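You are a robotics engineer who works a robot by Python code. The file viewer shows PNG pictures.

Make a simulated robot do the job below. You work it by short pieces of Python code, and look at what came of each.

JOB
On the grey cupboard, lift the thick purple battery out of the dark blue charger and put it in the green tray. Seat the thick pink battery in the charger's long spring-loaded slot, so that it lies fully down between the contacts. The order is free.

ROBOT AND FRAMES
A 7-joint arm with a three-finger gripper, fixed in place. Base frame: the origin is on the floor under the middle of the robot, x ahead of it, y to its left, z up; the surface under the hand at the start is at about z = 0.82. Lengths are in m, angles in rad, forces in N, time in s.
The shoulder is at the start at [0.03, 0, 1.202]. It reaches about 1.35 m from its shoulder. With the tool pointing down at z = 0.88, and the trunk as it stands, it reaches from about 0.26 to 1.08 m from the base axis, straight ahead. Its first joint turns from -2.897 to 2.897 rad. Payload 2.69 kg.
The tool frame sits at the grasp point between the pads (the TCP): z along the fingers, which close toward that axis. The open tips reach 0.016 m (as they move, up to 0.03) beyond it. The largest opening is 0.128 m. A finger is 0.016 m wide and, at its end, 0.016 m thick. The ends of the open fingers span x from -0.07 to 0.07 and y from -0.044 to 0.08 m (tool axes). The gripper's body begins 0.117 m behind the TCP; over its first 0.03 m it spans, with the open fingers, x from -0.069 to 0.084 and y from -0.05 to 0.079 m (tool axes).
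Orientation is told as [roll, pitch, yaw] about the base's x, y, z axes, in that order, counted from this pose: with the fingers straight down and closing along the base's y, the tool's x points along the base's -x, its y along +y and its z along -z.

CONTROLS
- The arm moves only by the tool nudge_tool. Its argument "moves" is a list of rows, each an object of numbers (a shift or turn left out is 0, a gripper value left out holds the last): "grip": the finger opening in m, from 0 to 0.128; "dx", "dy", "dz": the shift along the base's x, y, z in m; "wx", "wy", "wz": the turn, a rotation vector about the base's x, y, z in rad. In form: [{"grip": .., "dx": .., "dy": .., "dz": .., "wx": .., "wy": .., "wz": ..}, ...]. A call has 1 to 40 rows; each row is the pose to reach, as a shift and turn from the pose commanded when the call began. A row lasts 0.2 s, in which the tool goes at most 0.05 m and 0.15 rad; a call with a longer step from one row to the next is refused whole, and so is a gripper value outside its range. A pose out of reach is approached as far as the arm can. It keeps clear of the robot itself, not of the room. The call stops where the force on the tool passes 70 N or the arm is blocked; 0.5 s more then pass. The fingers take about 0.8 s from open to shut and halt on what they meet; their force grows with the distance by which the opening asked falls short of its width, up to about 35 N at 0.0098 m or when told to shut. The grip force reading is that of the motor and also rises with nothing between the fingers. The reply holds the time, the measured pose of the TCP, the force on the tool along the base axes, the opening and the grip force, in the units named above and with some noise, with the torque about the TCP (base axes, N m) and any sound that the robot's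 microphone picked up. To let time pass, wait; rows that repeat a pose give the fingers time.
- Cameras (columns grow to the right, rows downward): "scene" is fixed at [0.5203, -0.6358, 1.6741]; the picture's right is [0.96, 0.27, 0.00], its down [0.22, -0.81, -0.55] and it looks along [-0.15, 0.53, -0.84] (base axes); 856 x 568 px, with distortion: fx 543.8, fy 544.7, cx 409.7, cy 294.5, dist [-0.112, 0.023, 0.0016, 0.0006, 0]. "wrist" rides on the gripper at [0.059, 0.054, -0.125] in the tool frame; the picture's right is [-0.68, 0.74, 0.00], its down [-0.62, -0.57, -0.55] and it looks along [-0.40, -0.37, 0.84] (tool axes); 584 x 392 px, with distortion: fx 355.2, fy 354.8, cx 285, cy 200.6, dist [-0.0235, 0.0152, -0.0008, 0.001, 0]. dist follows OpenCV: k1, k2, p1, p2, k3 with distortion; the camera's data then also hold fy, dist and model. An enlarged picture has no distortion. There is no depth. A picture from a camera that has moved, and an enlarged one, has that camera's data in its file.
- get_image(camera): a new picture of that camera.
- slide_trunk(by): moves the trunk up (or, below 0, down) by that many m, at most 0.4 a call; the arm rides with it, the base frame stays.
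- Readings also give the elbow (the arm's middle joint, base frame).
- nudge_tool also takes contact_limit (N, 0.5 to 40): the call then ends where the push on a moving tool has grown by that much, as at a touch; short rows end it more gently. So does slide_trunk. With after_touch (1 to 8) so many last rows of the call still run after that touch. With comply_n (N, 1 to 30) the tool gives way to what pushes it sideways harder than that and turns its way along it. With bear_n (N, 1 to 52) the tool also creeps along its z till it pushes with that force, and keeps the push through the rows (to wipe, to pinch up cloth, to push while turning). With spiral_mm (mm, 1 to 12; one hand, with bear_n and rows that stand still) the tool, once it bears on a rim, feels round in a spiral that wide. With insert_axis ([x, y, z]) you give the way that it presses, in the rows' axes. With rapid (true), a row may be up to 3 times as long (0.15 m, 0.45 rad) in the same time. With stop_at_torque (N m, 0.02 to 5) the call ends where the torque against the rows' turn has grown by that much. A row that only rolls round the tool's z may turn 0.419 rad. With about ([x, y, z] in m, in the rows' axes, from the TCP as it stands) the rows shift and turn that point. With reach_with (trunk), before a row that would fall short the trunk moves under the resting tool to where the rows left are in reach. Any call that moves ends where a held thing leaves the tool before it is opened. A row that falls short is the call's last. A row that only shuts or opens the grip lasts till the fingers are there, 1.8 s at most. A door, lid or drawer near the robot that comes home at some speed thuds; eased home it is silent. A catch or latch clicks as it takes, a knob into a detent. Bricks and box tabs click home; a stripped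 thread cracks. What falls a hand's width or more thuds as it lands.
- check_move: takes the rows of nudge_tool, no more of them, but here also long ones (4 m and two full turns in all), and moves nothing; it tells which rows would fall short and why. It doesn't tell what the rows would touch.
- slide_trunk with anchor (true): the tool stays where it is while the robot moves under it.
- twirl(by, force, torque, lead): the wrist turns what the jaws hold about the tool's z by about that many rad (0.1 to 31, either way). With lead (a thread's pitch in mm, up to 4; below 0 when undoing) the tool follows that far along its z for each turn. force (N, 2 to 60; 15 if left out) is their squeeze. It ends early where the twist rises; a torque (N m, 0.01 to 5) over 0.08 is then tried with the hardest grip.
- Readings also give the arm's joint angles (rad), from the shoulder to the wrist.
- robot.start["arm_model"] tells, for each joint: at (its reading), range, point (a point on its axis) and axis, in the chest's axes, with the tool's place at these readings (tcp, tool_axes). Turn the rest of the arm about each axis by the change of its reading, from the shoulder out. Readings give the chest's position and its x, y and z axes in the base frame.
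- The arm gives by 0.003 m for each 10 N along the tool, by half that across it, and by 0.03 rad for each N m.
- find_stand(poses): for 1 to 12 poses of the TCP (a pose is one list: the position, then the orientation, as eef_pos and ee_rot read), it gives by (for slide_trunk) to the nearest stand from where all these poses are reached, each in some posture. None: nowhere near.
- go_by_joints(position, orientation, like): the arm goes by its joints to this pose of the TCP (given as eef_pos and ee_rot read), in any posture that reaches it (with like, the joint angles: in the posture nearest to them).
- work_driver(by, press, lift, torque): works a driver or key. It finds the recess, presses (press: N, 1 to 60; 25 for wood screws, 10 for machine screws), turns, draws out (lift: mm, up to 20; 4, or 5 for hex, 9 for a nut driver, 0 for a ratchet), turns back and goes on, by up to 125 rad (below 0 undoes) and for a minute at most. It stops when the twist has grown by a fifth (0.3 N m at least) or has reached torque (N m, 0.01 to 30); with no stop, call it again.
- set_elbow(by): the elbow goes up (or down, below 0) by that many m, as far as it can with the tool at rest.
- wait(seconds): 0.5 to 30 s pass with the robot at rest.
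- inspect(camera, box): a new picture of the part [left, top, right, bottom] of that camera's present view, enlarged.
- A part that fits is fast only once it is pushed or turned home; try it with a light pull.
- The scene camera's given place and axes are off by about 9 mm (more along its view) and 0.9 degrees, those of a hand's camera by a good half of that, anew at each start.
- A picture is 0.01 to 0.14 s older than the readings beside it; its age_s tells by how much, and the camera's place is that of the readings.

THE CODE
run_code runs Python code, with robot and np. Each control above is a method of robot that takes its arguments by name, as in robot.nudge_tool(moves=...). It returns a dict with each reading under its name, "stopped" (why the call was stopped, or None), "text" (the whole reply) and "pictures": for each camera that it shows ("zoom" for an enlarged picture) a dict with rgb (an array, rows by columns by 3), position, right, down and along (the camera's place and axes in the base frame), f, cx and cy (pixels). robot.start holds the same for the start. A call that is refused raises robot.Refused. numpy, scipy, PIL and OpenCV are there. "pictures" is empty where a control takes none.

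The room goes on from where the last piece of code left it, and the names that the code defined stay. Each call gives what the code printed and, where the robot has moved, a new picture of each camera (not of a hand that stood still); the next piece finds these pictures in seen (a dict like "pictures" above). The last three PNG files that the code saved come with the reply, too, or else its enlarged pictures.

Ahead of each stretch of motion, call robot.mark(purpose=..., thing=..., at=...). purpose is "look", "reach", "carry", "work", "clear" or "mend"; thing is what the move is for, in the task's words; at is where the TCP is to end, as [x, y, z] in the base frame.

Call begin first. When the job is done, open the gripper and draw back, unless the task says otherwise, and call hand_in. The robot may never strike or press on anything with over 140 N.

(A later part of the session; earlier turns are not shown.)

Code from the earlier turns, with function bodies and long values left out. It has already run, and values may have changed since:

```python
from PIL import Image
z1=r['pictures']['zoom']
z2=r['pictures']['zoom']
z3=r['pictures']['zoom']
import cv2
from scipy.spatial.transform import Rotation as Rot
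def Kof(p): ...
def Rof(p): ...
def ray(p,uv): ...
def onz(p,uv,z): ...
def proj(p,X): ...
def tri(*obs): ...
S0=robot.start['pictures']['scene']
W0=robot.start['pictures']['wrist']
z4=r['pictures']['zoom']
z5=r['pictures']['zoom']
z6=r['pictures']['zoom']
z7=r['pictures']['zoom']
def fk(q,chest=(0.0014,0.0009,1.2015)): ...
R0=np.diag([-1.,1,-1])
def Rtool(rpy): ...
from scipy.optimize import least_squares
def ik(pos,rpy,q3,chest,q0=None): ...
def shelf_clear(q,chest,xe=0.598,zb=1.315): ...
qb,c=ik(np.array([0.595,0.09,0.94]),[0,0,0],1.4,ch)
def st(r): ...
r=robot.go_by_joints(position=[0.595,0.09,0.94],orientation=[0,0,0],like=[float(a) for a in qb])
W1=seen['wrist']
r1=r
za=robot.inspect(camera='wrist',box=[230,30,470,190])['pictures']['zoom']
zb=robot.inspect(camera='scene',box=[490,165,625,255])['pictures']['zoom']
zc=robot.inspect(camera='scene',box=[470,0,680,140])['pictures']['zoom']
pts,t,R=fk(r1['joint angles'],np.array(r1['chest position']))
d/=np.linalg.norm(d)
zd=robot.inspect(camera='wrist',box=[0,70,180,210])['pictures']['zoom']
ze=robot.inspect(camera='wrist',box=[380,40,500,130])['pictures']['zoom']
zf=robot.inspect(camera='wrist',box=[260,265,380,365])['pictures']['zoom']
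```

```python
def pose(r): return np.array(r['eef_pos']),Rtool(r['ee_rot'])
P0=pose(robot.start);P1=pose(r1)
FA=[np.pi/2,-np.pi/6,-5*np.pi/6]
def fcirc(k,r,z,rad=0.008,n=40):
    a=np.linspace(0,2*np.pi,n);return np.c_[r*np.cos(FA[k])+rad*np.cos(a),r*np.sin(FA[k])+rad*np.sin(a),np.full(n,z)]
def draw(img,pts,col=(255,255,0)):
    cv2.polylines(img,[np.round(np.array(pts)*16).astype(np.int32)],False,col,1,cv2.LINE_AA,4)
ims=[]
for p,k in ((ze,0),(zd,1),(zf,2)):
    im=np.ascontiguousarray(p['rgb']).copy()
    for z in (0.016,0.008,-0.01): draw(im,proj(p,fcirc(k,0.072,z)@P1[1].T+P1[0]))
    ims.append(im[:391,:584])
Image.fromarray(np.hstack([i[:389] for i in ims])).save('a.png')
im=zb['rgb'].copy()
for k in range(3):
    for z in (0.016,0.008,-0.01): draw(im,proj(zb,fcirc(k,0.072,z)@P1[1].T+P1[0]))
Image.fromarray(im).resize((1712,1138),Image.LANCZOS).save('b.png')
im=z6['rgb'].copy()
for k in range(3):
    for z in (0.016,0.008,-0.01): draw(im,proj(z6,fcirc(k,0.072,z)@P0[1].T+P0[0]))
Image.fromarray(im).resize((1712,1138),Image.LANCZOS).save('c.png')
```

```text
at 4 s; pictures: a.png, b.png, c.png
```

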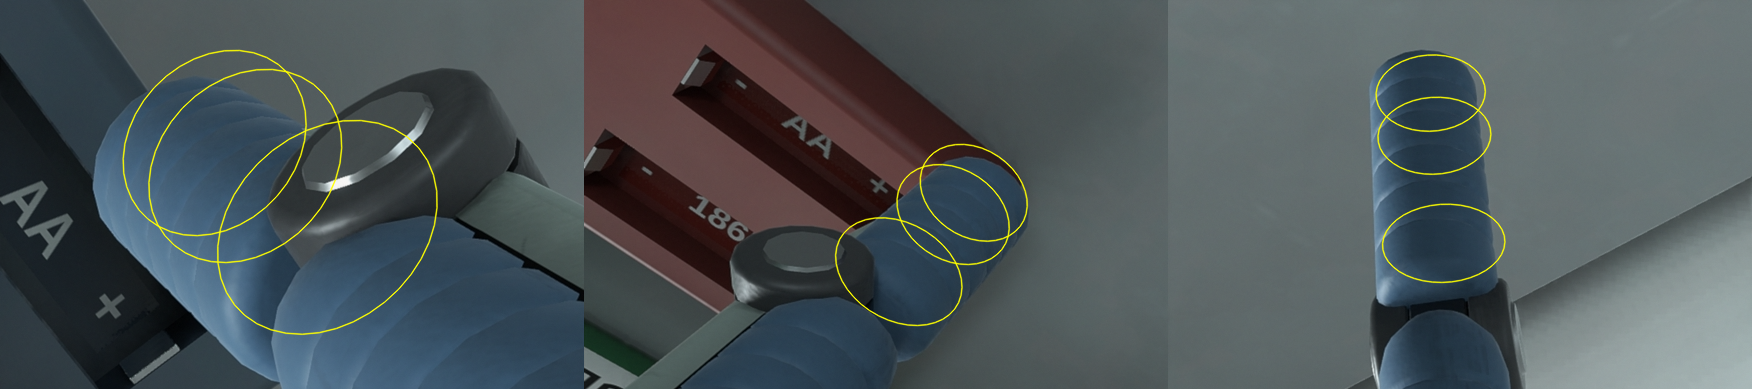

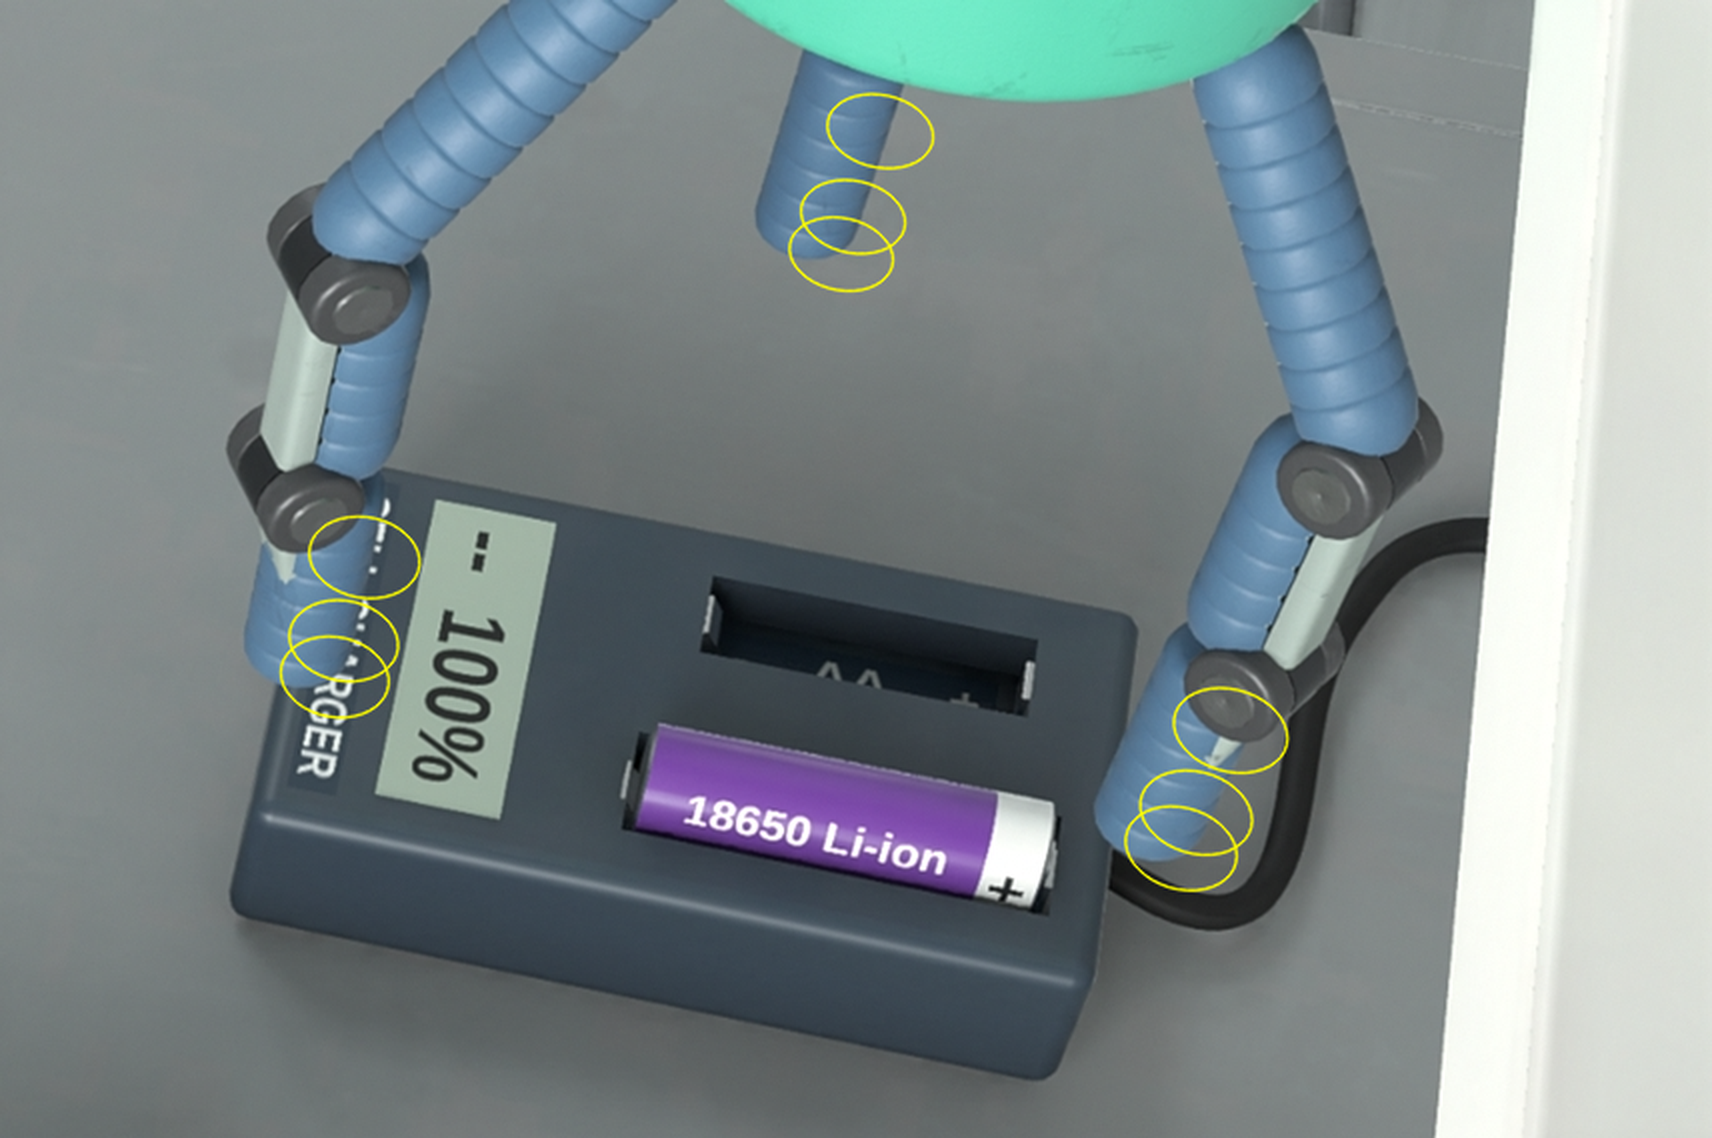

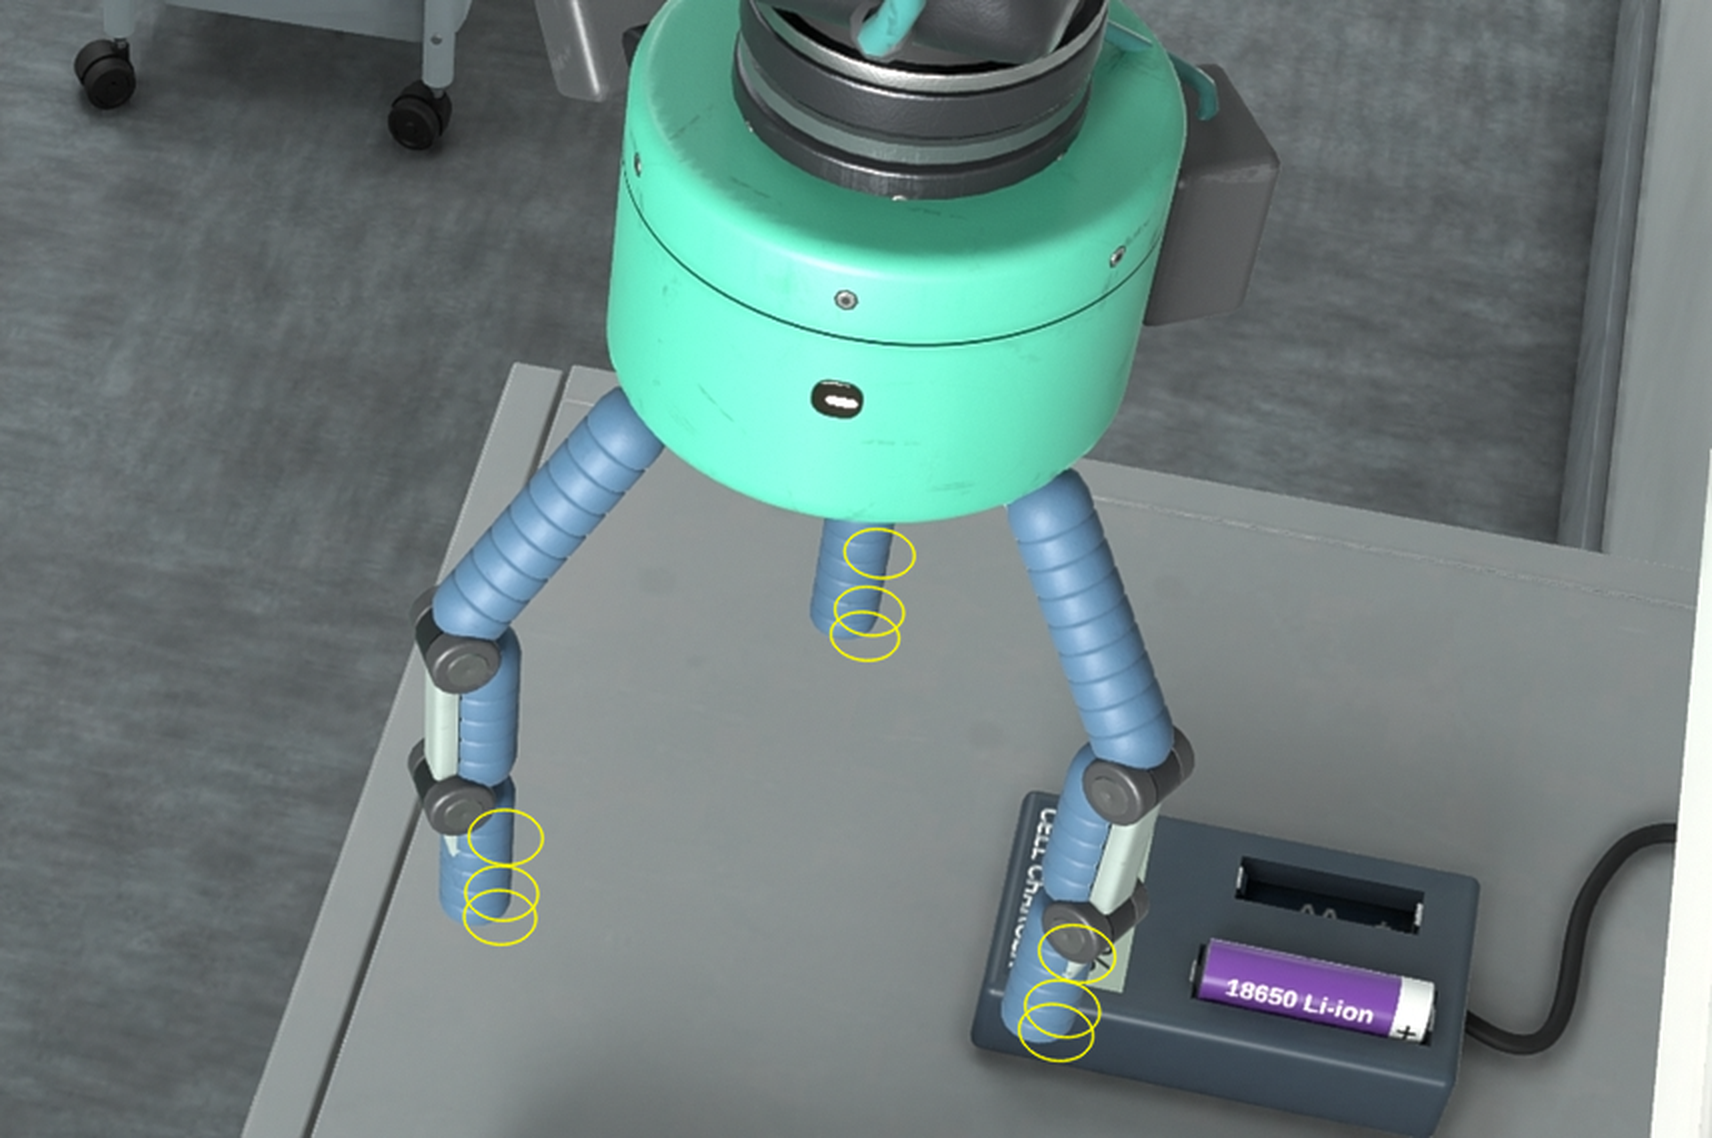

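```python
# nominal wrist mount in tool frame
Wm_t=np.mean([P0[1].T@(W0['position']-P0[0]),P1[1].T@(W1['position']-P1[0])],0)
Wm_R=Rot.from_matrix([P0[1].T@Rof(W0),P1[1].T@Rof(W1)]).mean().as_matrix()
print(P0[1].T@(W0['position']-P0[0]),P1[1].T@(W1['position']-P1[0]), za['position'],zd['position'])
def toolpose(p):
    R=Rot.from_matrix(Rof(p)).as_matrix()@Wm_R.T;return p['position']-R@Wm_t,R
def isscene(p): return abs(p['position'][2]-1.6741)<1e-3
def corr(p,x=None):
    x=CAL if x is None else x
    c=x[0:6] if isscene(p) else x[6:12]
    R=Rof(p);Rn=R@Rot.from_rotvec(c[3:]).as_matrix();q=dict(p);q['position']=p['position']+R@c[:3];q['right'],q['down'],q['along']=Rn.T;return q
def rays(p,uv):
    uv=np.array(uv,float).reshape(-1,1,2);n=cv2.undistortPoints(uv,Kof(p),np.array(p.get('dist',np.zeros(5)),float))[:,0]
    v=np.c_[n,np.ones(len(n))]@Rof(p).T;return p['position'],v/np.linalg.norm(v,axis=1)[:,None]
def fing_res(p,P,k,uv,rr,zt,rad,rho):
    o,v=rays(p,uv);o=P[1].T@(o-P[0]);v=v@P[1];c=np.array([rr*np.cos(FA[k]),rr*np.sin(FA[k]),zt-0.01])
    t=((c-o)@v.T)[:,None]+np.linspace(-0.035,0.025,241)[None]
    X=o+v[:,None,:]*t[...,None]
    a=np.hypot(X[...,0]-c[0],X[...,1]-c[1])-(rad-rho);b=X[...,2]-(zt-rho)
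    return (np.minimum(np.maximum(a,b),0)+np.hypot(np.maximum(a,0),np.maximum(b,0))-rho).min(1)
T0=toolpose(W0);T1=toolpose(W1)
SIL=[(ze,T1,0,[(93,180),(96,155),(108,125),(128,102),(160,83),(195,76),(228,81),(260,98),(295,120),(103,221),(140,262),(190,314),(235,355)]),
(zd,T1,1,[(385,156),(362,161),(410,163),(428,175),(440,192),(444,212),(440,232),(410,268),(370,315),(330,187),(300,212)]),
(zf,T1,2,[(253,50),(232,53),(277,54),(293,61),(213,65),(203,85),(307,85),(203,130),(205,200),(208,280),(313,140),(320,210),(327,270)]),
(zb,T1,0,np.array([(755,212),(765,238),(785,253),(810,259),(838,252),(855,232),(875,170),(900,90),(775,140),(800,60)])/2),
(zb,T1,1,np.array([(245,635),(252,660),(275,680),(300,686),(258,575),(365,590)])/2),
(zb,T1,2,np.array([(1095,808),(1105,835),(1125,853),(1150,861),(1180,855),(1200,835),(1120,745),(1160,650),(1220,790)])/2),
(z6,T0,0,np.array([(810,610),(818,629),(843,640),(868,633),(880,610),(890,540),(820,545)])/2),
(z6,T0,1,np.array([(439,895),(447,914),(473,925),(498,917),(510,893),(513,840),(441,850)])/2),
(z6,T0,2,np.array([(1002,1008),(1012,1032),(1037,1043),(1062,1035),(1076,1012),(1014,955)])/2)]
PTS={'slot-x-y':[(z1,(351,360)),(z3,(279,163)),(za,(146,194)),(z7,(175,324))],
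'slot-x+y':[(z3,(356,107)),(za,(208,138)),(z7,(194,215))],
'slot+x+y':[(za,(362,314)),(z7,(665,311))],
'AA-x-y':[(z1,(396,260)),(z3,(440,72)),(za,(289,103)),(z7,(262,126))],
'AA-x+y':[(z1,(403,217)),(z3,(506,24)),(za,(346,55)),(z7,(277,42))],
'AA+x-y':[(z1,(580,296)),(z3,(513,224)),(za,(408,252)),(z7,(627,197))],
'AA+x+y':[(z1,(586,253)),(z3,(575,182)),(z7,(639,113))],
'lcd':[(z1,(283,354)),(z3,(238,118)),(za,(85,150)),(zb,(250,409.5))],
'lcd2':[(z3,(201,57)),(za,(28,88)),(zb,(187.5,397))],
't-x-y':[(z4,(361,373)),(z5,(204,203))],'t-x+y':[(z4,(381,299)),(z5,(248,158)),(zd,(22,128))],'t+x-y':[(z4,(657,438)),(z5,(337,343))],'t+x+y':[(z4,(674,363)),(z5,(379,305))],
'taa-x-y':[(z4,(431,238)),(z5,(308,131)),(zd,(88,95))],'taa-x+y':[(z4,(445,180)),(z5,(347,93)),(zd,(122,44))],'taa+x-y':[(z4,(658,286)),(z5,(411,251))],'taa+x+y':[(z4,(670,228)),(z5,(449,217))]}
def trix(obs,x=None):
    A=np.zeros((3,3));b=np.zeros(3);rs=[]
    for p,uv in obs:
        o,v=ray(corr(p,x),uv);M=np.eye(3)-np.outer(v,v);A+=M;b+=M@o;rs.append((o,M))
    X=np.linalg.solve(A,b);return X,np.concatenate([M@(X-o) for o,M in rs])
def resid(x):
    out=[x[0:3]/[0.005,0.005,0.008],x[3:6]/0.009,x[6:9]/[0.003,0.003,0.004],x[9:12]/0.005,[(x[12]-0.072)/0.0005,(x[13]-0.016)/0.0005,(x[14]-0.008)/0.0005,(x[15]-0.004)/0.002]]
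    for p,P,k,uv in SIL: out.append(fing_res(corr(p,x),P,k,uv,*x[12:16])/(0.0006 if isscene(p) else 0.0003))
    zc_=[];zt_=[]
    for n,obs in PTS.items():
        X,e=trix(obs,x);out.append(e/0.0004)
        if n[0]=='t': zt_.append(X[2])
        elif n[0]!='_': zc_.append(X[2])
    out+=[(zc_-np.mean(zc_))/0.0006,(zt_-np.mean(zt_))/0.0006]
    return np.concatenate(out)
s=least_squares(resid,np.r_[np.zeros(12),0.072,0.016,0.008,0.004],x_scale=0.001,diff_step=None);CAL=s.x
print(CAL,s.cost,len(s.fun));print(np.sqrt(np.diag(np.linalg.inv(s.jac.T@s.jac))))
for n,obs in PTS.items():
    X,e=trix(obs);print(n,X,round(np.abs(e).max(),4))
```

```text
[ 0.0594  0.0555 -0.1255] [ 0.0607  0.0558 -0.1252] [0.5356 0.1462 1.0653] [0.5356 0.1462 1.0653]
[ 0.0032  0.0019  0.0113  0.0007  0.0044  0.0011  0.0028  0.0001 -0.0056
 -0.0003 -0.0103  0.0018  0.0718  0.016   0.0078  0.0029] 16.108540975089618 265
[0.001  0.0016 0.0019 0.0018 0.0013 0.0013 0.0002 0.0006 0.0009 0.0015
 0.0012 0.0008 0.0002 0.0005 0.0001 0.0012]
slot-x-y [0.591  0.1001 0.8503] 0.0002
slot-x+y [0.591  0.1212 0.8507] 0.0001
slot+x+y [0.6583 0.1213 0.8502] 0.0
AA-x-y [0.5984 0.1413 0.8499] 0.0002
AA-x+y [0.5984 0.158  0.8503] 0.0001
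AA+x-y [0.6509 0.1411 0.8504] 0.0002
AA+x+y [0.6508 0.1577 0.8506] 0.0001
lcd [0.5721 0.0967 0.851 ] 0.0003
lcd2 [0.5519 0.0968 0.8506] 0.0001
t-x-y [ 0.4615 -0.0692  0.8459] 0.0
t-x+y [ 0.4615 -0.0482  0.846 ] 0.0001
t+x-y [ 0.5291 -0.0688  0.846 ] 0.0002
t+x+y [ 0.5288 -0.0483  0.8465] 0.0001
taa-x-y [ 0.4688 -0.0284  0.8462] 0.0002
taa-x+y [ 0.4687 -0.0114  0.8461] 0.0002
taa+x-y [ 0.5216 -0.028   0.8462] 0.0
taa+x+y [ 0.5213 -0.0114  0.8465] 0.0
at 4 s; pictures: none, as the robot has not moved
```

```python
g=robot.get_image(camera='wrist');print(g['text'],[k for k in g])
def rows_from(pts,rots=None,grips=None):
    out=[]
    for i,p in enumerate(pts):
        d={'dx':float(p[0]),'dy':float(p[1]),'dz':float(p[2])}
        if rots is not None: d.update(wx=float(rots[i][0]),wy=float(rots[i][1]),wz=float(rots[i][2]))
        if grips is not None and grips[i] is not None: d['grip']=float(grips[i])
        out.append(d)
    return out
def bez(ctrl,n):
    from math import comb
    c=np.array(ctrl,float);m=len(c)-1;u=np.linspace(0,1,400)
    B=sum(comb(m,i)*(u**i*(1-u)**(m-i))[:,None]*c[i] for i in range(m+1))
    L=np.r_[0,np.cumsum(np.linalg.norm(np.diff(B,axis=0),axis=1))];t=np.arange(1,n+1)/n;s_=t*t*(3-2*t)
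    return np.array([np.interp(s_*L[-1],L,B[:,j]) for j in range(3)]).T,s_
cur=np.array([0.595,0.09,0.94]);tgt=np.array([0.6243,0.105,0.894])
pts,s_=bez([cur,[0.620,0.103,0.912],tgt],6)
ch=np.array(r1['chest position'])
print([round(shelf_clear(ik(p,[0,0,0],0.49,ch)[0],ch,zb=1.325),3) for p in pts])
robot.mark(purpose='reach',thing='thick purple battery',at=[0.6243,0.105,0.881])
r=robot.nudge_tool(moves=rows_from(pts-cur,grips=[0.048]*6)); st(r); r2=r
```

```text
taken ['stopped', 'text', 'taken', 'pictures']
[np.float64(0.071), np.float64(0.07), np.float64(0.07), np.float64(0.07), np.float64(0.071), np.float64(0.071)]
t 6.1 pos [0.6247, 0.1072, 0.8934] rot [-0.005, 0.004, 0.0] F [0.0, 0.9, 0.1] M [0.0, -0.02, -0.03] gap 0.0484 gf 0.0 stop None
   q [-0.178, 0.164, 0.52, 1.789, -0.003, 0.674, 0.18] chest [0.0003, 0.0006, 1.0863] shelf 0.072
    ["joints allow a turn about the tool's z of: [2.793, -3.142]"]
at 6 s; pictures: scene, wrist
```

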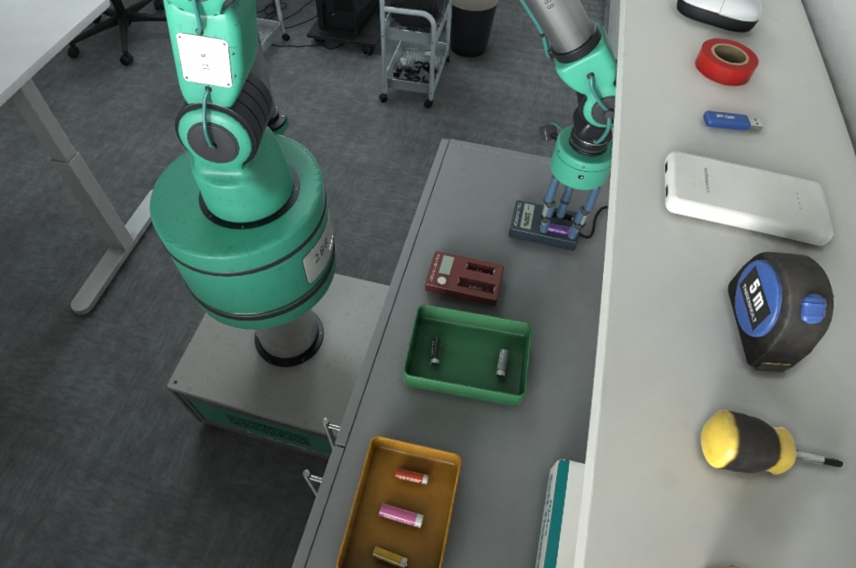

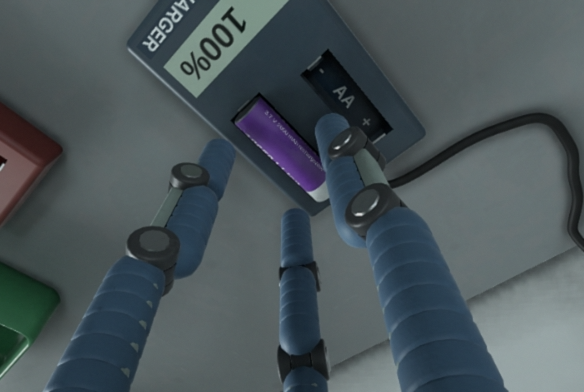

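```python
W2=seen['wrist'];T2=toolpose(W2)
def rpy(R): return Rot.from_matrix(R@R0).as_euler('xyz')
print(T2[0],rpy(T2[1]), fk(r2['joint angles'],np.array(r2['chest position']))[1])
zg=robot.inspect(camera='wrist',box=[150,45,420,250])['pictures']['zoom']
zh=robot.inspect(camera='scene',box=[515,190,605,250])['pictures']['zoom']
print(zg['position'],W2['position'])
SLOT=np.array([[0.591,0.1001,0.8503],[0.591,0.1212,0.8503],[0.6583,0.1212,0.8503],[0.6583,0.1001,0.8503],[0.591,0.1001,0.8503]])
def up(p,k=2):
    q=dict(p);h,w=p['rgb'].shape[:2];q['rgb']=cv2.resize(p['rgb'],(w*k,h*k),interpolation=cv2.INTER_CUBIC);q['f']=p['f']*k
    if 'fy' in p:q['fy']=p['fy']*k
    q['cx']=(p['cx']+.5)*k-.5;q['cy']=(p['cy']+.5)*k-.5;return q
for p,n in ((zg,'a.png'),(zh,'b.png')):
    q=corr(up(p));im=q['rgb'].copy()
    for k in range(3):
        for z in (0.027,0.01): draw(im,proj(q,fcirc(k,0.0322,z)@T2[1].T+T2[0]))
    draw(im,proj(q,SLOT),(255,0,0));Image.fromarray(im).save(n)
```

```text
[0.625  0.1065 0.8921] [-0.0027  0.0041  0.0002] [0.624  0.1069 0.8924]
[0.5654 0.1625 1.0175] [0.5654 0.1625 1.0175]
at 6 s; pictures: a.png, b.png
```

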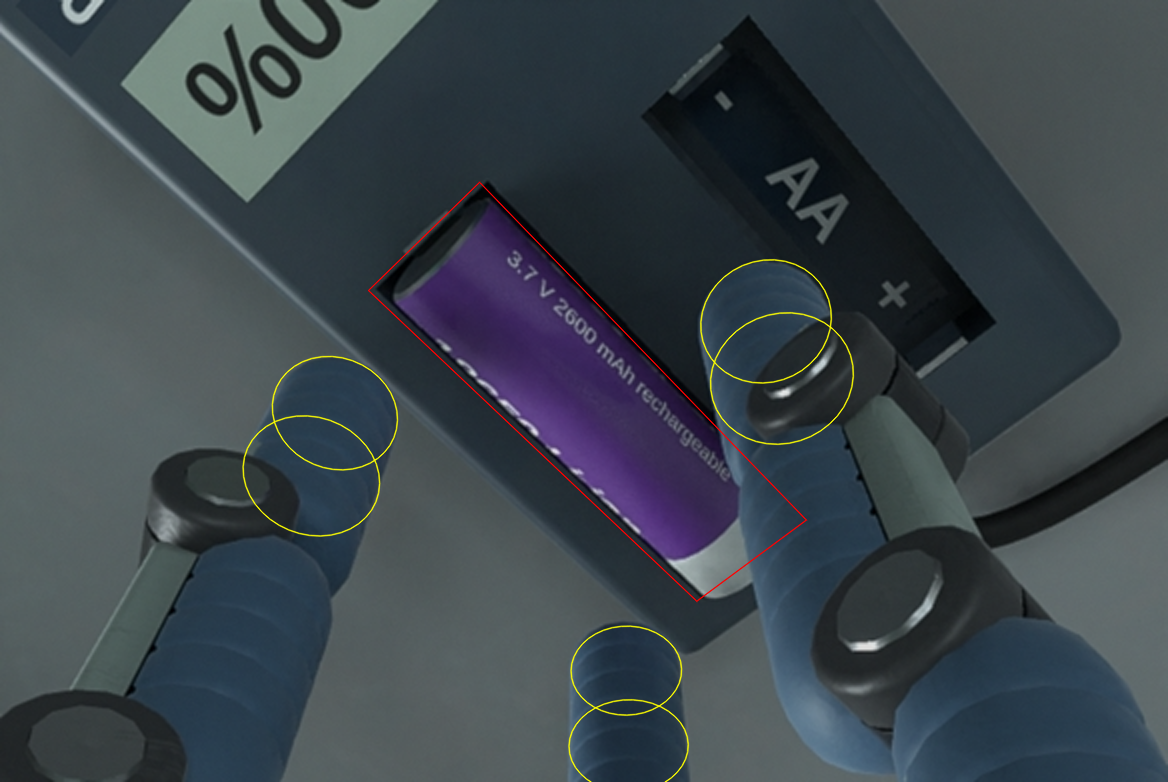

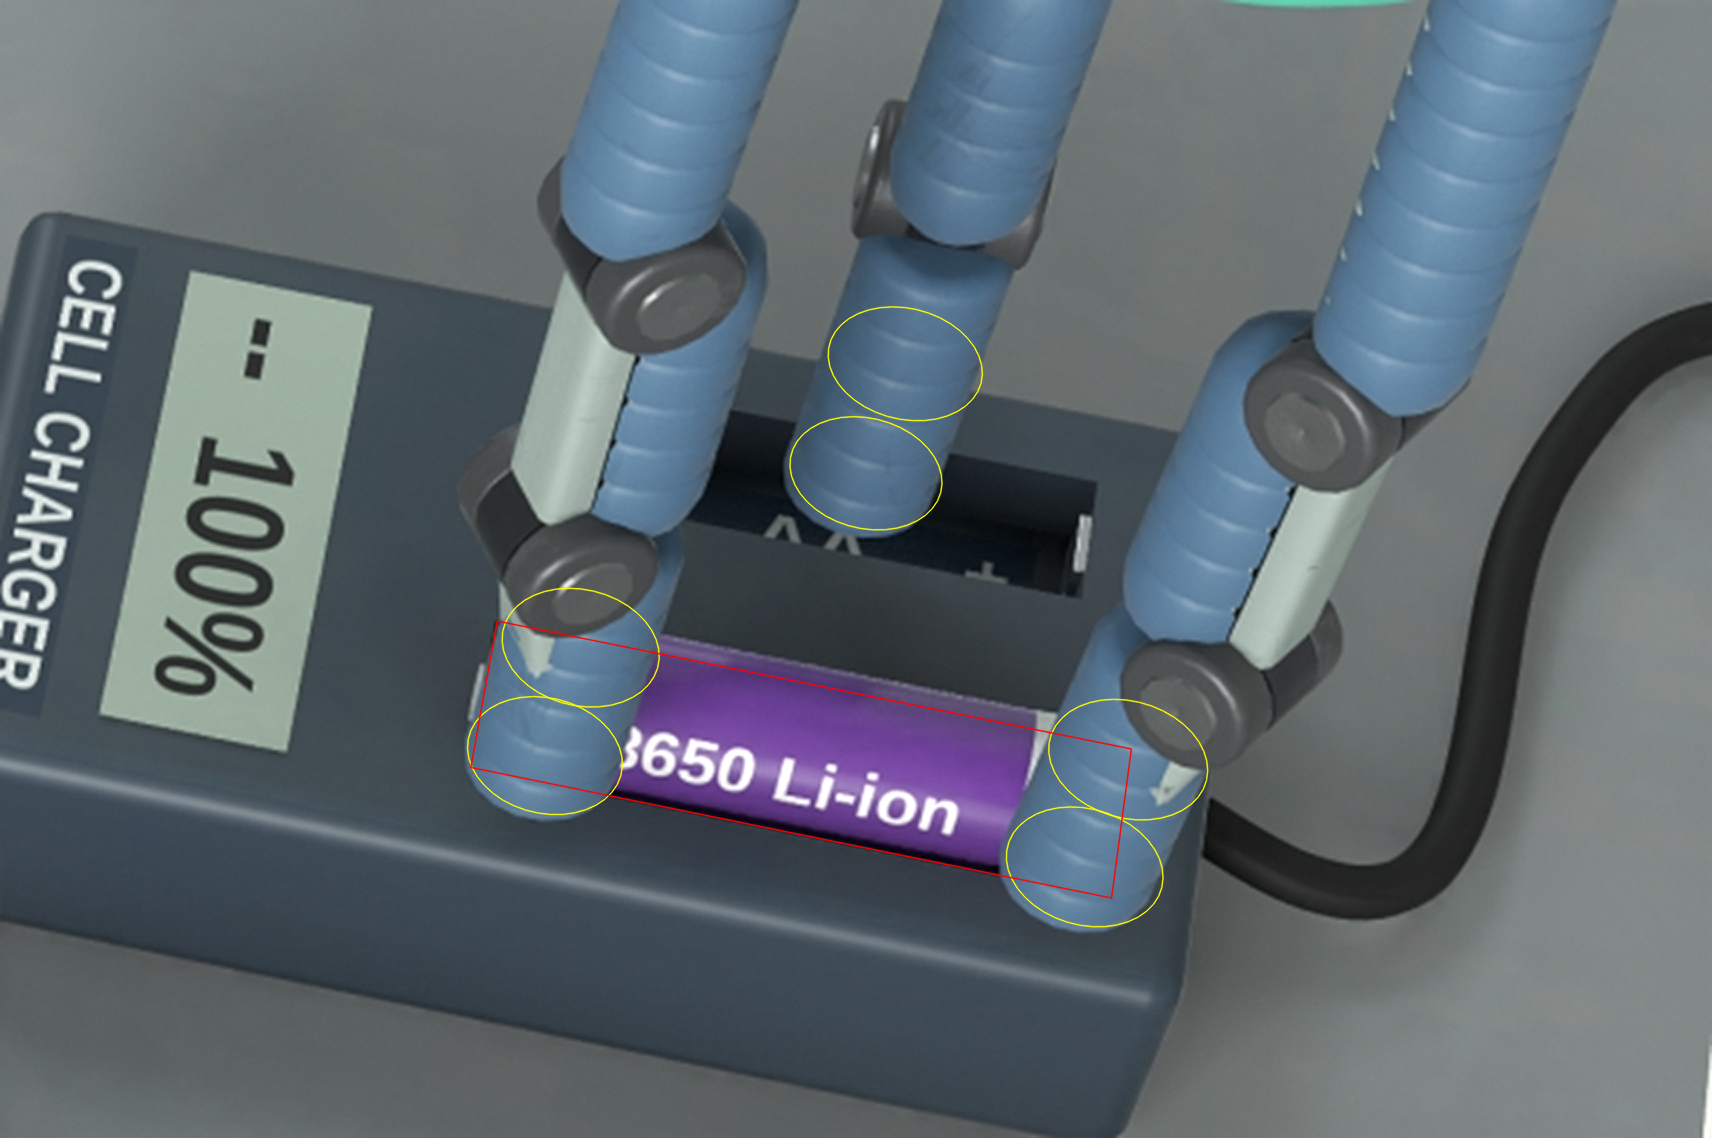

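```python
dzs=[-0.003,-0.006,-0.0085,-0.010]+list(np.arange(-0.0106,-0.0155,-0.0006))
r=robot.nudge_tool(moves=[{'dy':-0.001,'dz':float(z)} for z in dzs],contact_limit=2.0); st(r); r3=r
w=robot.get_image(camera='wrist')['pictures']['wrist'];T=toolpose(w);print(T[0],rpy(T[1]))
```

```text
t 9.0 pos [0.6249, 0.1037, 0.8802] rot [-0.004, 0.002, 0.0] F [-0.6, -0.1, 1.6] M [0.04, 0.0, 0.01] gap 0.0484 gf 0.1 stop stopped in row 12: the force on the tool changed by as much as was asked; the commanded pose now lies on the row's line, as far along as the tool got
   q [-0.173, 0.176, 0.531, 1.787, -0.002, 0.651, 0.173] chest [0.0004, 0.0005, 1.0863] shelf 0.077
    ["joints allow a turn about the tool's z of: [2.793, -3.142]", "stopped in row 12: the force on the tool changed by as much as was asked; the commanded pose now lies on the row's line, as far along as the tool got"]
[0.6255 0.1034 0.8789] [-0.0022  0.0042  0.0014]
at 9 s; pictures: scene, wrist
```

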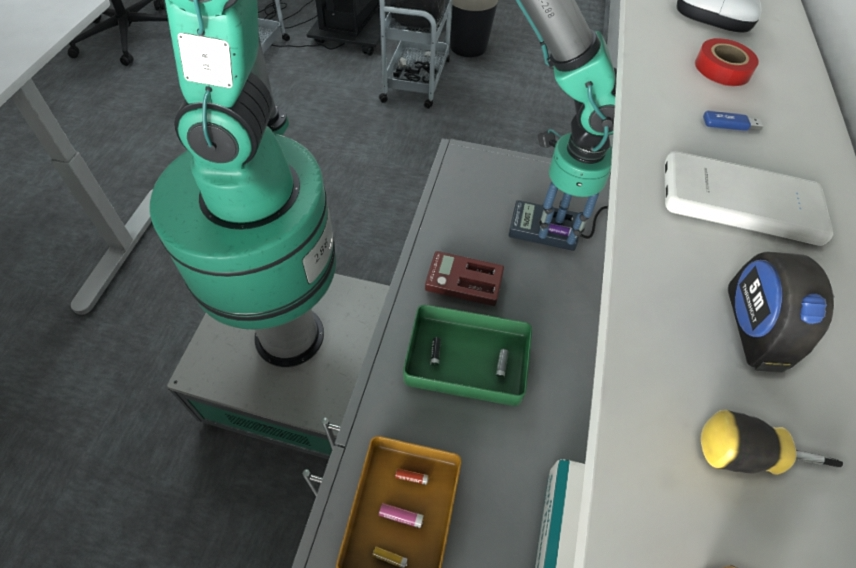

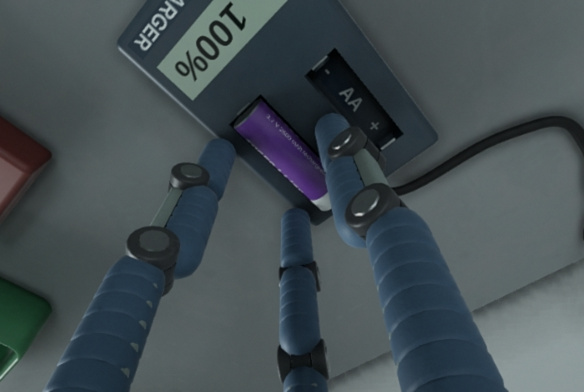

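```python
r=robot.nudge_tool(moves=[{'dy':0.001,'dz':0.0003,'grip':0.040},{'dy':0.001,'dz':0.0003,'grip':0.033},{'dy':0.001,'dz':0.0003,'grip':0.026},{'dy':0.001,'dz':0.0003,'grip':0.018}]); st(r); r4=r
w=robot.get_image(camera='wrist')['pictures']['wrist'];T4=toolpose(w);print(T4[0],rpy(T4[1]))
zi=robot.inspect(camera='wrist',box=[190,70,400,230])['pictures']['zoom']
zj=robot.inspect(camera='scene',box=[515,190,605,250])['pictures']['zoom']
```

```text
t 10.3 pos [0.625, 0.1051, 0.8797] rot [-0.004, 0.002, 0.0] F [-0.2, 0.6, 0.2] M [0.0, 0.02, -0.02] gap 0.0291 gf 30.6 stop None
   q [-0.175, 0.176, 0.531, 1.787, -0.002, 0.651, 0.176] chest [0.0004, 0.0006, 1.0863] shelf 0.077
    ['mean force: [-0.37, 0.05, 0.32]', "joints allow a turn about the tool's z of: [2.793, -3.142]"]
[0.625  0.1057 0.8798] [-0.0013  0.0038  0.0008]
at 10 s; pictures: scene, wrist, 033_zoom.png, 034_zoom.png
```

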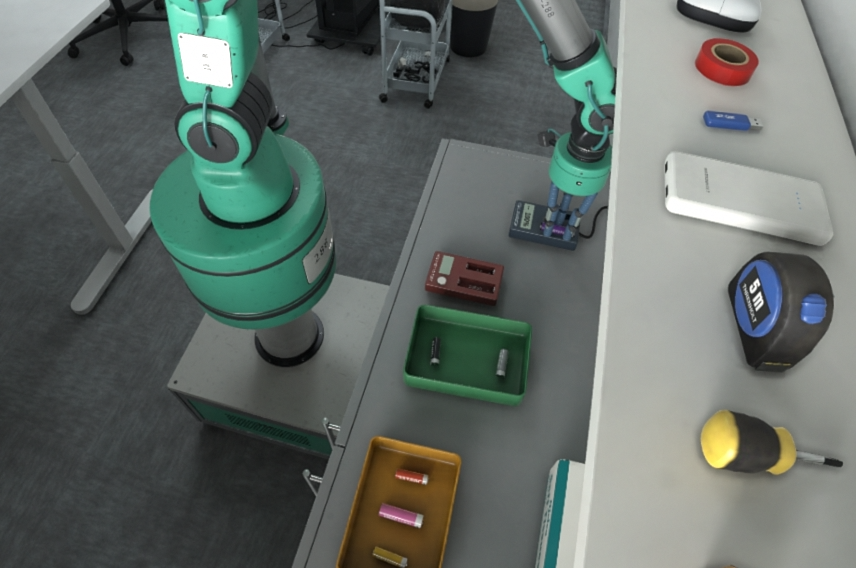

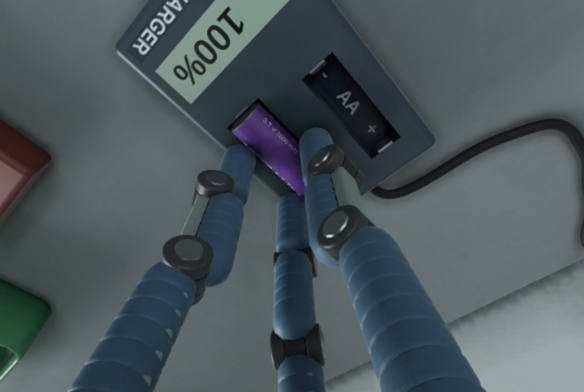

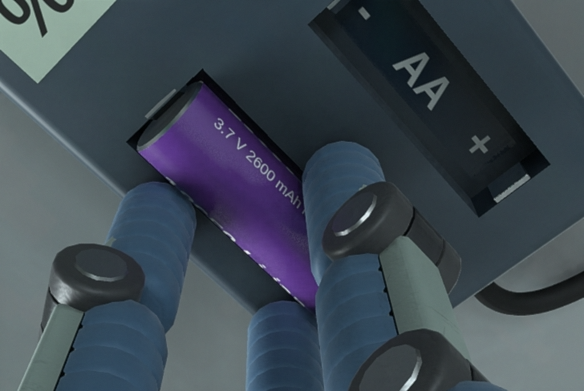

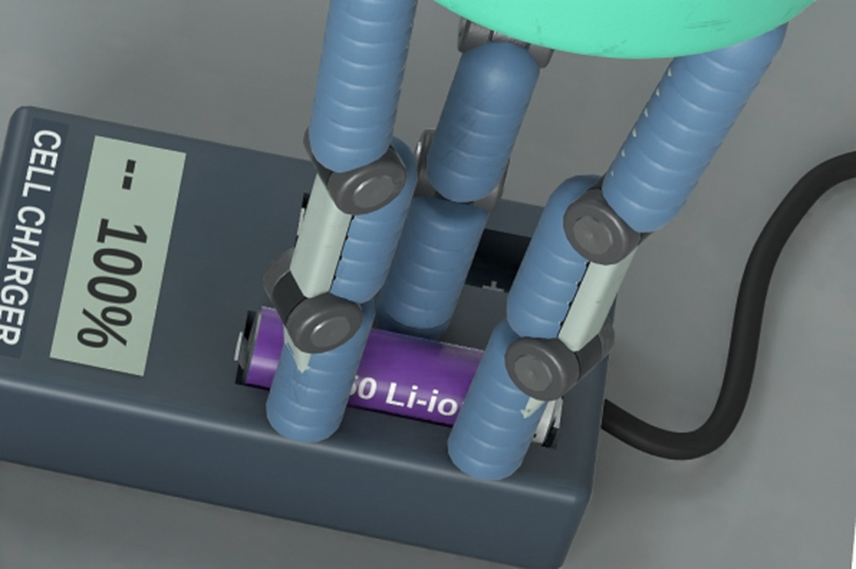

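```python
robot.mark(purpose='work',thing='thick purple battery',at=[0.625,0.105,0.896])
r=robot.nudge_tool(moves=[{'dz':z} for z in (0.001,0.002,0.0035,0.005,0.0065)],contact_limit=16); st(r); r5=r
zk=robot.inspect(camera='wrist',box=[190,70,400,230])['pictures']['zoom']
zl=robot.inspect(camera='scene',box=[515,190,605,250])['pictures']['zoom']
```

```text
t 11.7 pos [0.6237, 0.1056, 0.8855] rot [-0.004, 0.002, 0.0] F [0.2, -0.4, -1.9] M [-0.03, 0.0, 0.0] gap 0.0291 gf 30.4 stop None
   q [-0.175, 0.169, 0.527, 1.789, -0.002, 0.658, 0.176] chest [0.0005, 0.0005, 1.0863] shelf 0.075
    ["joints allow a turn about the tool's z of: [2.793, -3.142]"]
at 12 s; pictures: scene, wrist, 037_zoom.png, 038_zoom.png
```

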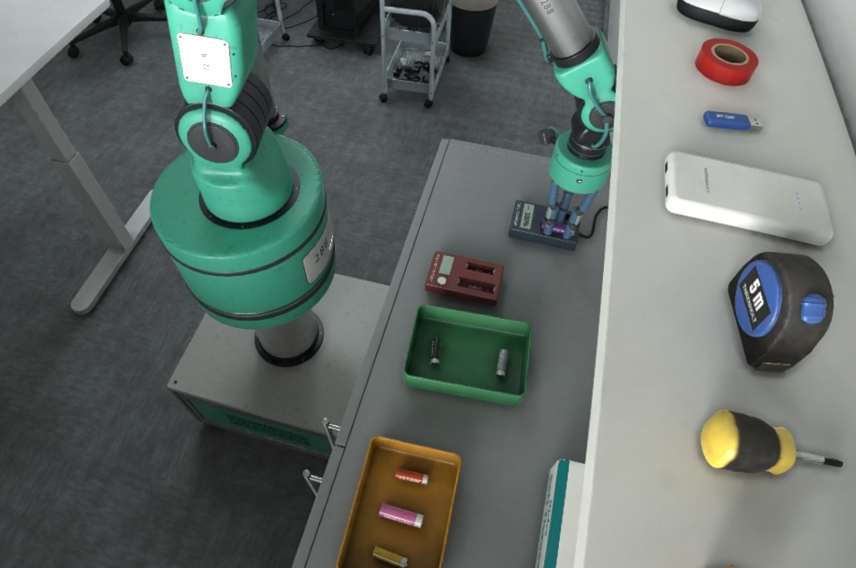

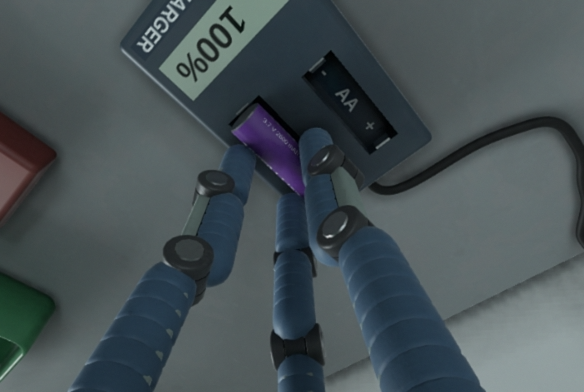

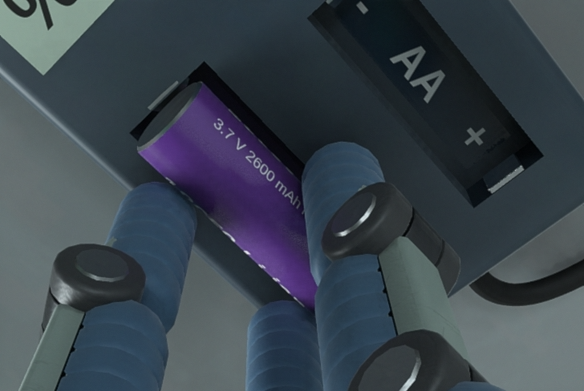

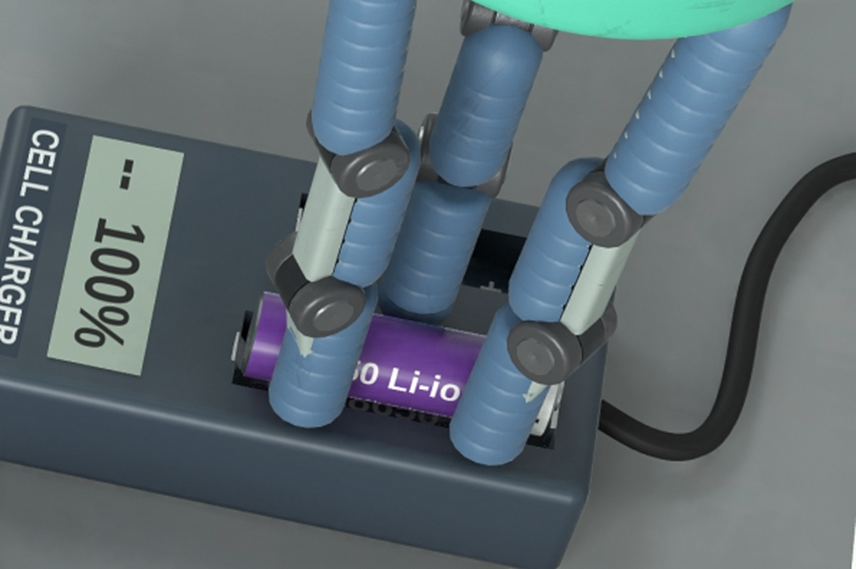

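```python
zm=robot.inspect(camera='scene',box=[385,295,555,410])['pictures']['zoom']
cS=corr(S0);cW=corr(W0)
print('black AA',trix([(S0,(435,351)),(W0,(171,151))]))
print('grey AA',trix([(S0,(502.5,362.5)),(W0,(248.5,208))]))
print('rim corner +x-y',trix([(S0,(522,394)),(W0,(235,268))]))
print('rim corner +x+y',trix([(S0,(530,324.5)),(W0,(307,209))]))
print('rim corner -x+y',trix([(S0,(421,306.5)),(W0,(162,91))]))
print('pink plus',trix([(z2,(497,334)),(W0,(78.5,287.5))]))
print('yellow rim +x+y',trix([(z2,(678,22)),(W0,(128,286))]))
for z in (0.830,0.833):
    print('pink',onz(corr(z2),(316,282),z),onz(corr(z2),(508,340),z),'red',onz(corr(z2),(462,126),z),'gold',onz(corr(z2),(360,515),z))
```

```text
black AA (array([ 0.4549, -0.2025,  0.834 ]), array([ 0.0014,  0.0002,  0.    , -0.0014, -0.0002, -0.    ]))
grey AA (array([ 0.5684, -0.1943,  0.8339]), array([-0.0009, -0.0003, -0.0002,  0.0009,  0.0003,  0.0002]))
rim corner +x-y (array([ 0.6071, -0.2564,  0.864 ]), array([-0.0001, -0.    , -0.    ,  0.0001,  0.    ,  0.    ]))
rim corner +x+y (array([ 0.5996, -0.1289,  0.8671]), array([-0.0009, -0.0004, -0.0003,  0.0009,  0.0004,  0.0003]))
rim corner -x+y (array([ 0.4113, -0.1411,  0.865 ]), array([-0.0007, -0.0001,  0.0001,  0.0007,  0.0001, -0.0001]))
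pink plus (array([ 0.4975, -0.4781,  0.8341]), array([-0.0009, -0.0001, -0.    ,  0.0009,  0.0001,  0.    ]))
yellow rim +x+y (array([ 0.5317, -0.3787,  0.8696]), array([-0.0001, -0.    , -0.    ,  0.0001,  0.    ,  0.    ]))
pink [ 0.4388 -0.4774  0.83  ] [ 0.502 -0.478  0.83 ] red [ 0.471  -0.4183  0.83  ] gold [ 0.4712 -0.5379  0.83  ]
pink [ 0.4391 -0.4779  0.833 ] [ 0.5021 -0.4786  0.833 ] red [ 0.4712 -0.419   0.833 ] gold [ 0.4713 -0.5382  0.833 ]
at 12 s; pictures: 040_zoom.png
```

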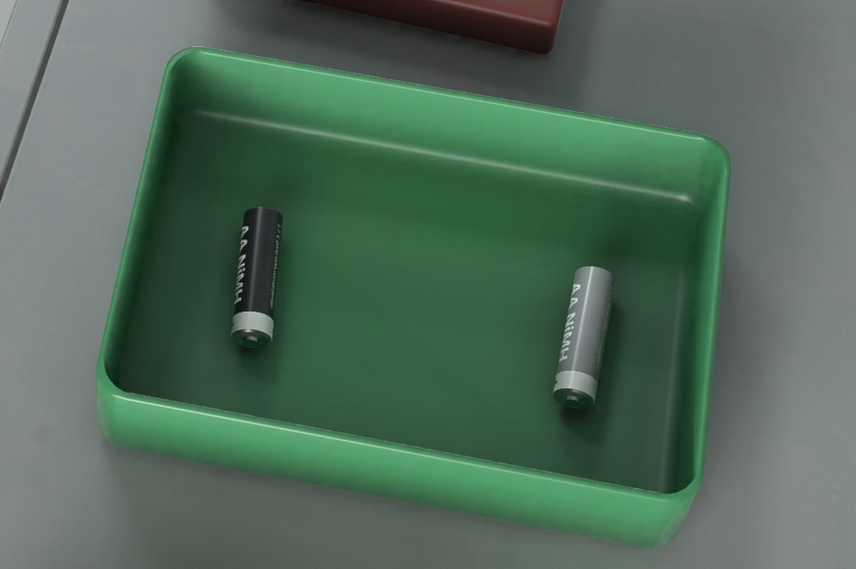

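```python
from scipy.interpolate import PchipInterpolator
def path(way,n):
    w=np.array(way,float);d=np.r_[0,np.cumsum(np.linalg.norm(np.diff(w,axis=0),axis=1))];f=PchipInterpolator(d,w)
    t=np.arange(1,n+1)/n;s_=t*t*(3-2*t);return f(s_*d[-1]),s_
def clr(pts): return min(shelf_clear(ik(p,[0,0,0],0.5,ch)[0],ch,zb=1.325) for p in pts)
robot.mark(purpose='work',thing='thick purple battery',at=[0.6243,0.105,0.894])
r=robot.nudge_tool(moves=[{'dz':z} for z in (0.002,0.0045,0.0075)],contact_limit=10); st(r); r6=r
w=robot.get_image(camera='wrist')['pictures']['wrist'];W6=w;T6=toolpose(w);print(T6[0])
cur=np.array([0.6243,0.105,0.894])
way=[cur,[0.622,0.103,0.900],[0.595,0.06,0.922],[0.545,-0.06,0.94],[0.515,-0.175,0.925],[0.5115,-0.203,0.892],[0.5115,-0.204,0.872]]
pts,s_=path(way,17);print('clear',clr(pts),np.linalg.norm(np.diff(pts,axis=0),axis=1).max())
if r['stopped'] is None and abs(r['wrist_force'][2])<1.5 and r['finger_gap']>0.027:
    robot.mark(purpose='carry',thing='thick purple battery',at=[0.5115,-0.204,0.863])
    r=robot.nudge_tool(moves=rows_from(pts-cur)); st(r); r7=r
```

```text
t 12.7 pos [0.6232, 0.1048, 0.8942] rot [-0.004, 0.002, 0.0] F [0.2, 0.8, 0.5] M [0.02, -0.01, -0.01] gap 0.0291 gf 30.1 stop None
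   q [-0.175, 0.161, 0.52, 1.791, -0.002, 0.674, 0.176] chest [0.0004, 0.0005, 1.0863] shelf 0.072
    ["joints allow a turn about the tool's z of: [2.793, -3.142]"]
[0.626  0.1044 0.8943]
clear 0.07108124350044422 0.034696954833810016
t 16.4 pos [0.5104, -0.2037, 0.8711] rot [-0.004, 0.002, 0.0] F [0.1, 0.1, -0.9] M [0.04, 0.02, -0.01] gap 0.0291 gf 29.8 stop None
   q [0.398, 0.047, 0.588, 1.943, -0.005, 0.565, -0.394] chest [0.0005, 0.0005, 1.0863] shelf 0.162
    ["joints allow a turn about the tool's z of: [3.316, -2.618]"]
at 16 s; pictures: scene, wrist
```

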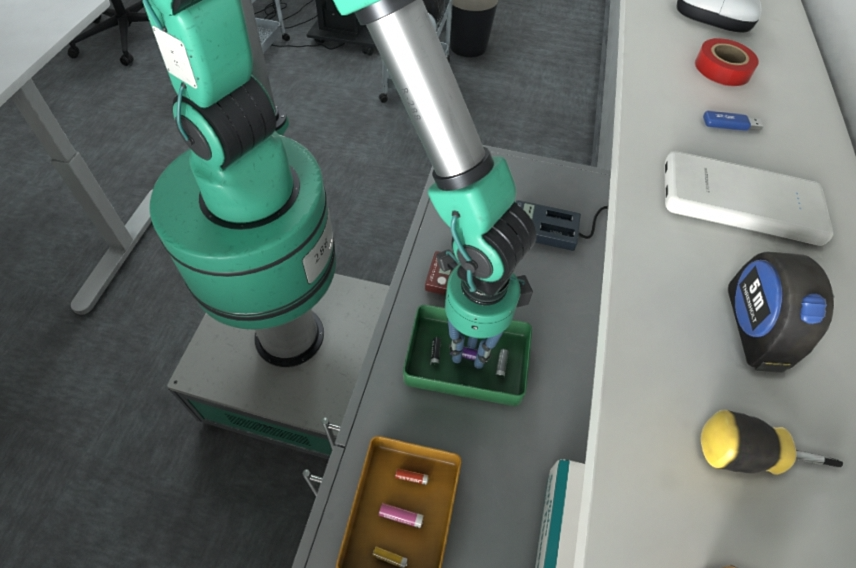

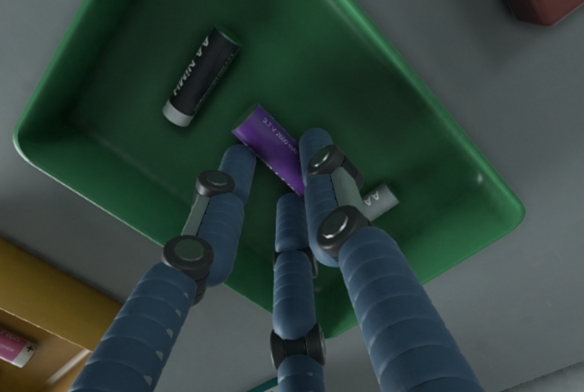

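```python
dzs=[-0.003,-0.0055]+list(np.arange(-0.007,-0.0145,-0.001))
r=robot.nudge_tool(moves=[{'dz':float(z)} for z in dzs],contact_limit=2.0); st(r); r8=r
zn=robot.inspect(camera='scene',box=[525,203,591,247])['pictures']['zoom']
zo=robot.inspect(camera='scene',box=[365,492,437,540])['pictures']['zoom']
```

```text
t 18.6 pos [0.5117, -0.2038, 0.8626] rot [-0.004, 0.004, 0.0] F [0.1, -0.6, 0.3] M [0.0, -0.01, -0.01] gap 0.0291 gf 29.2 stop stopped in row 9: the force on the tool changed by as much as was asked; the commanded pose now lies on the row's line, as far along as the tool got
   q [0.4, 0.059, 0.595, 1.937, -0.005, 0.552, -0.396] chest [0.0004, 0.0005, 1.0863] shelf 0.163
    ["joints allow a turn about the tool's z of: [3.316, -2.618]", "stopped in row 9: the force on the tool changed by as much as was asked; the commanded pose now lies on the row's line, as far along as the tool got"]
at 19 s; pictures: scene, wrist, 046_zoom.png, 047_zoom.png
```

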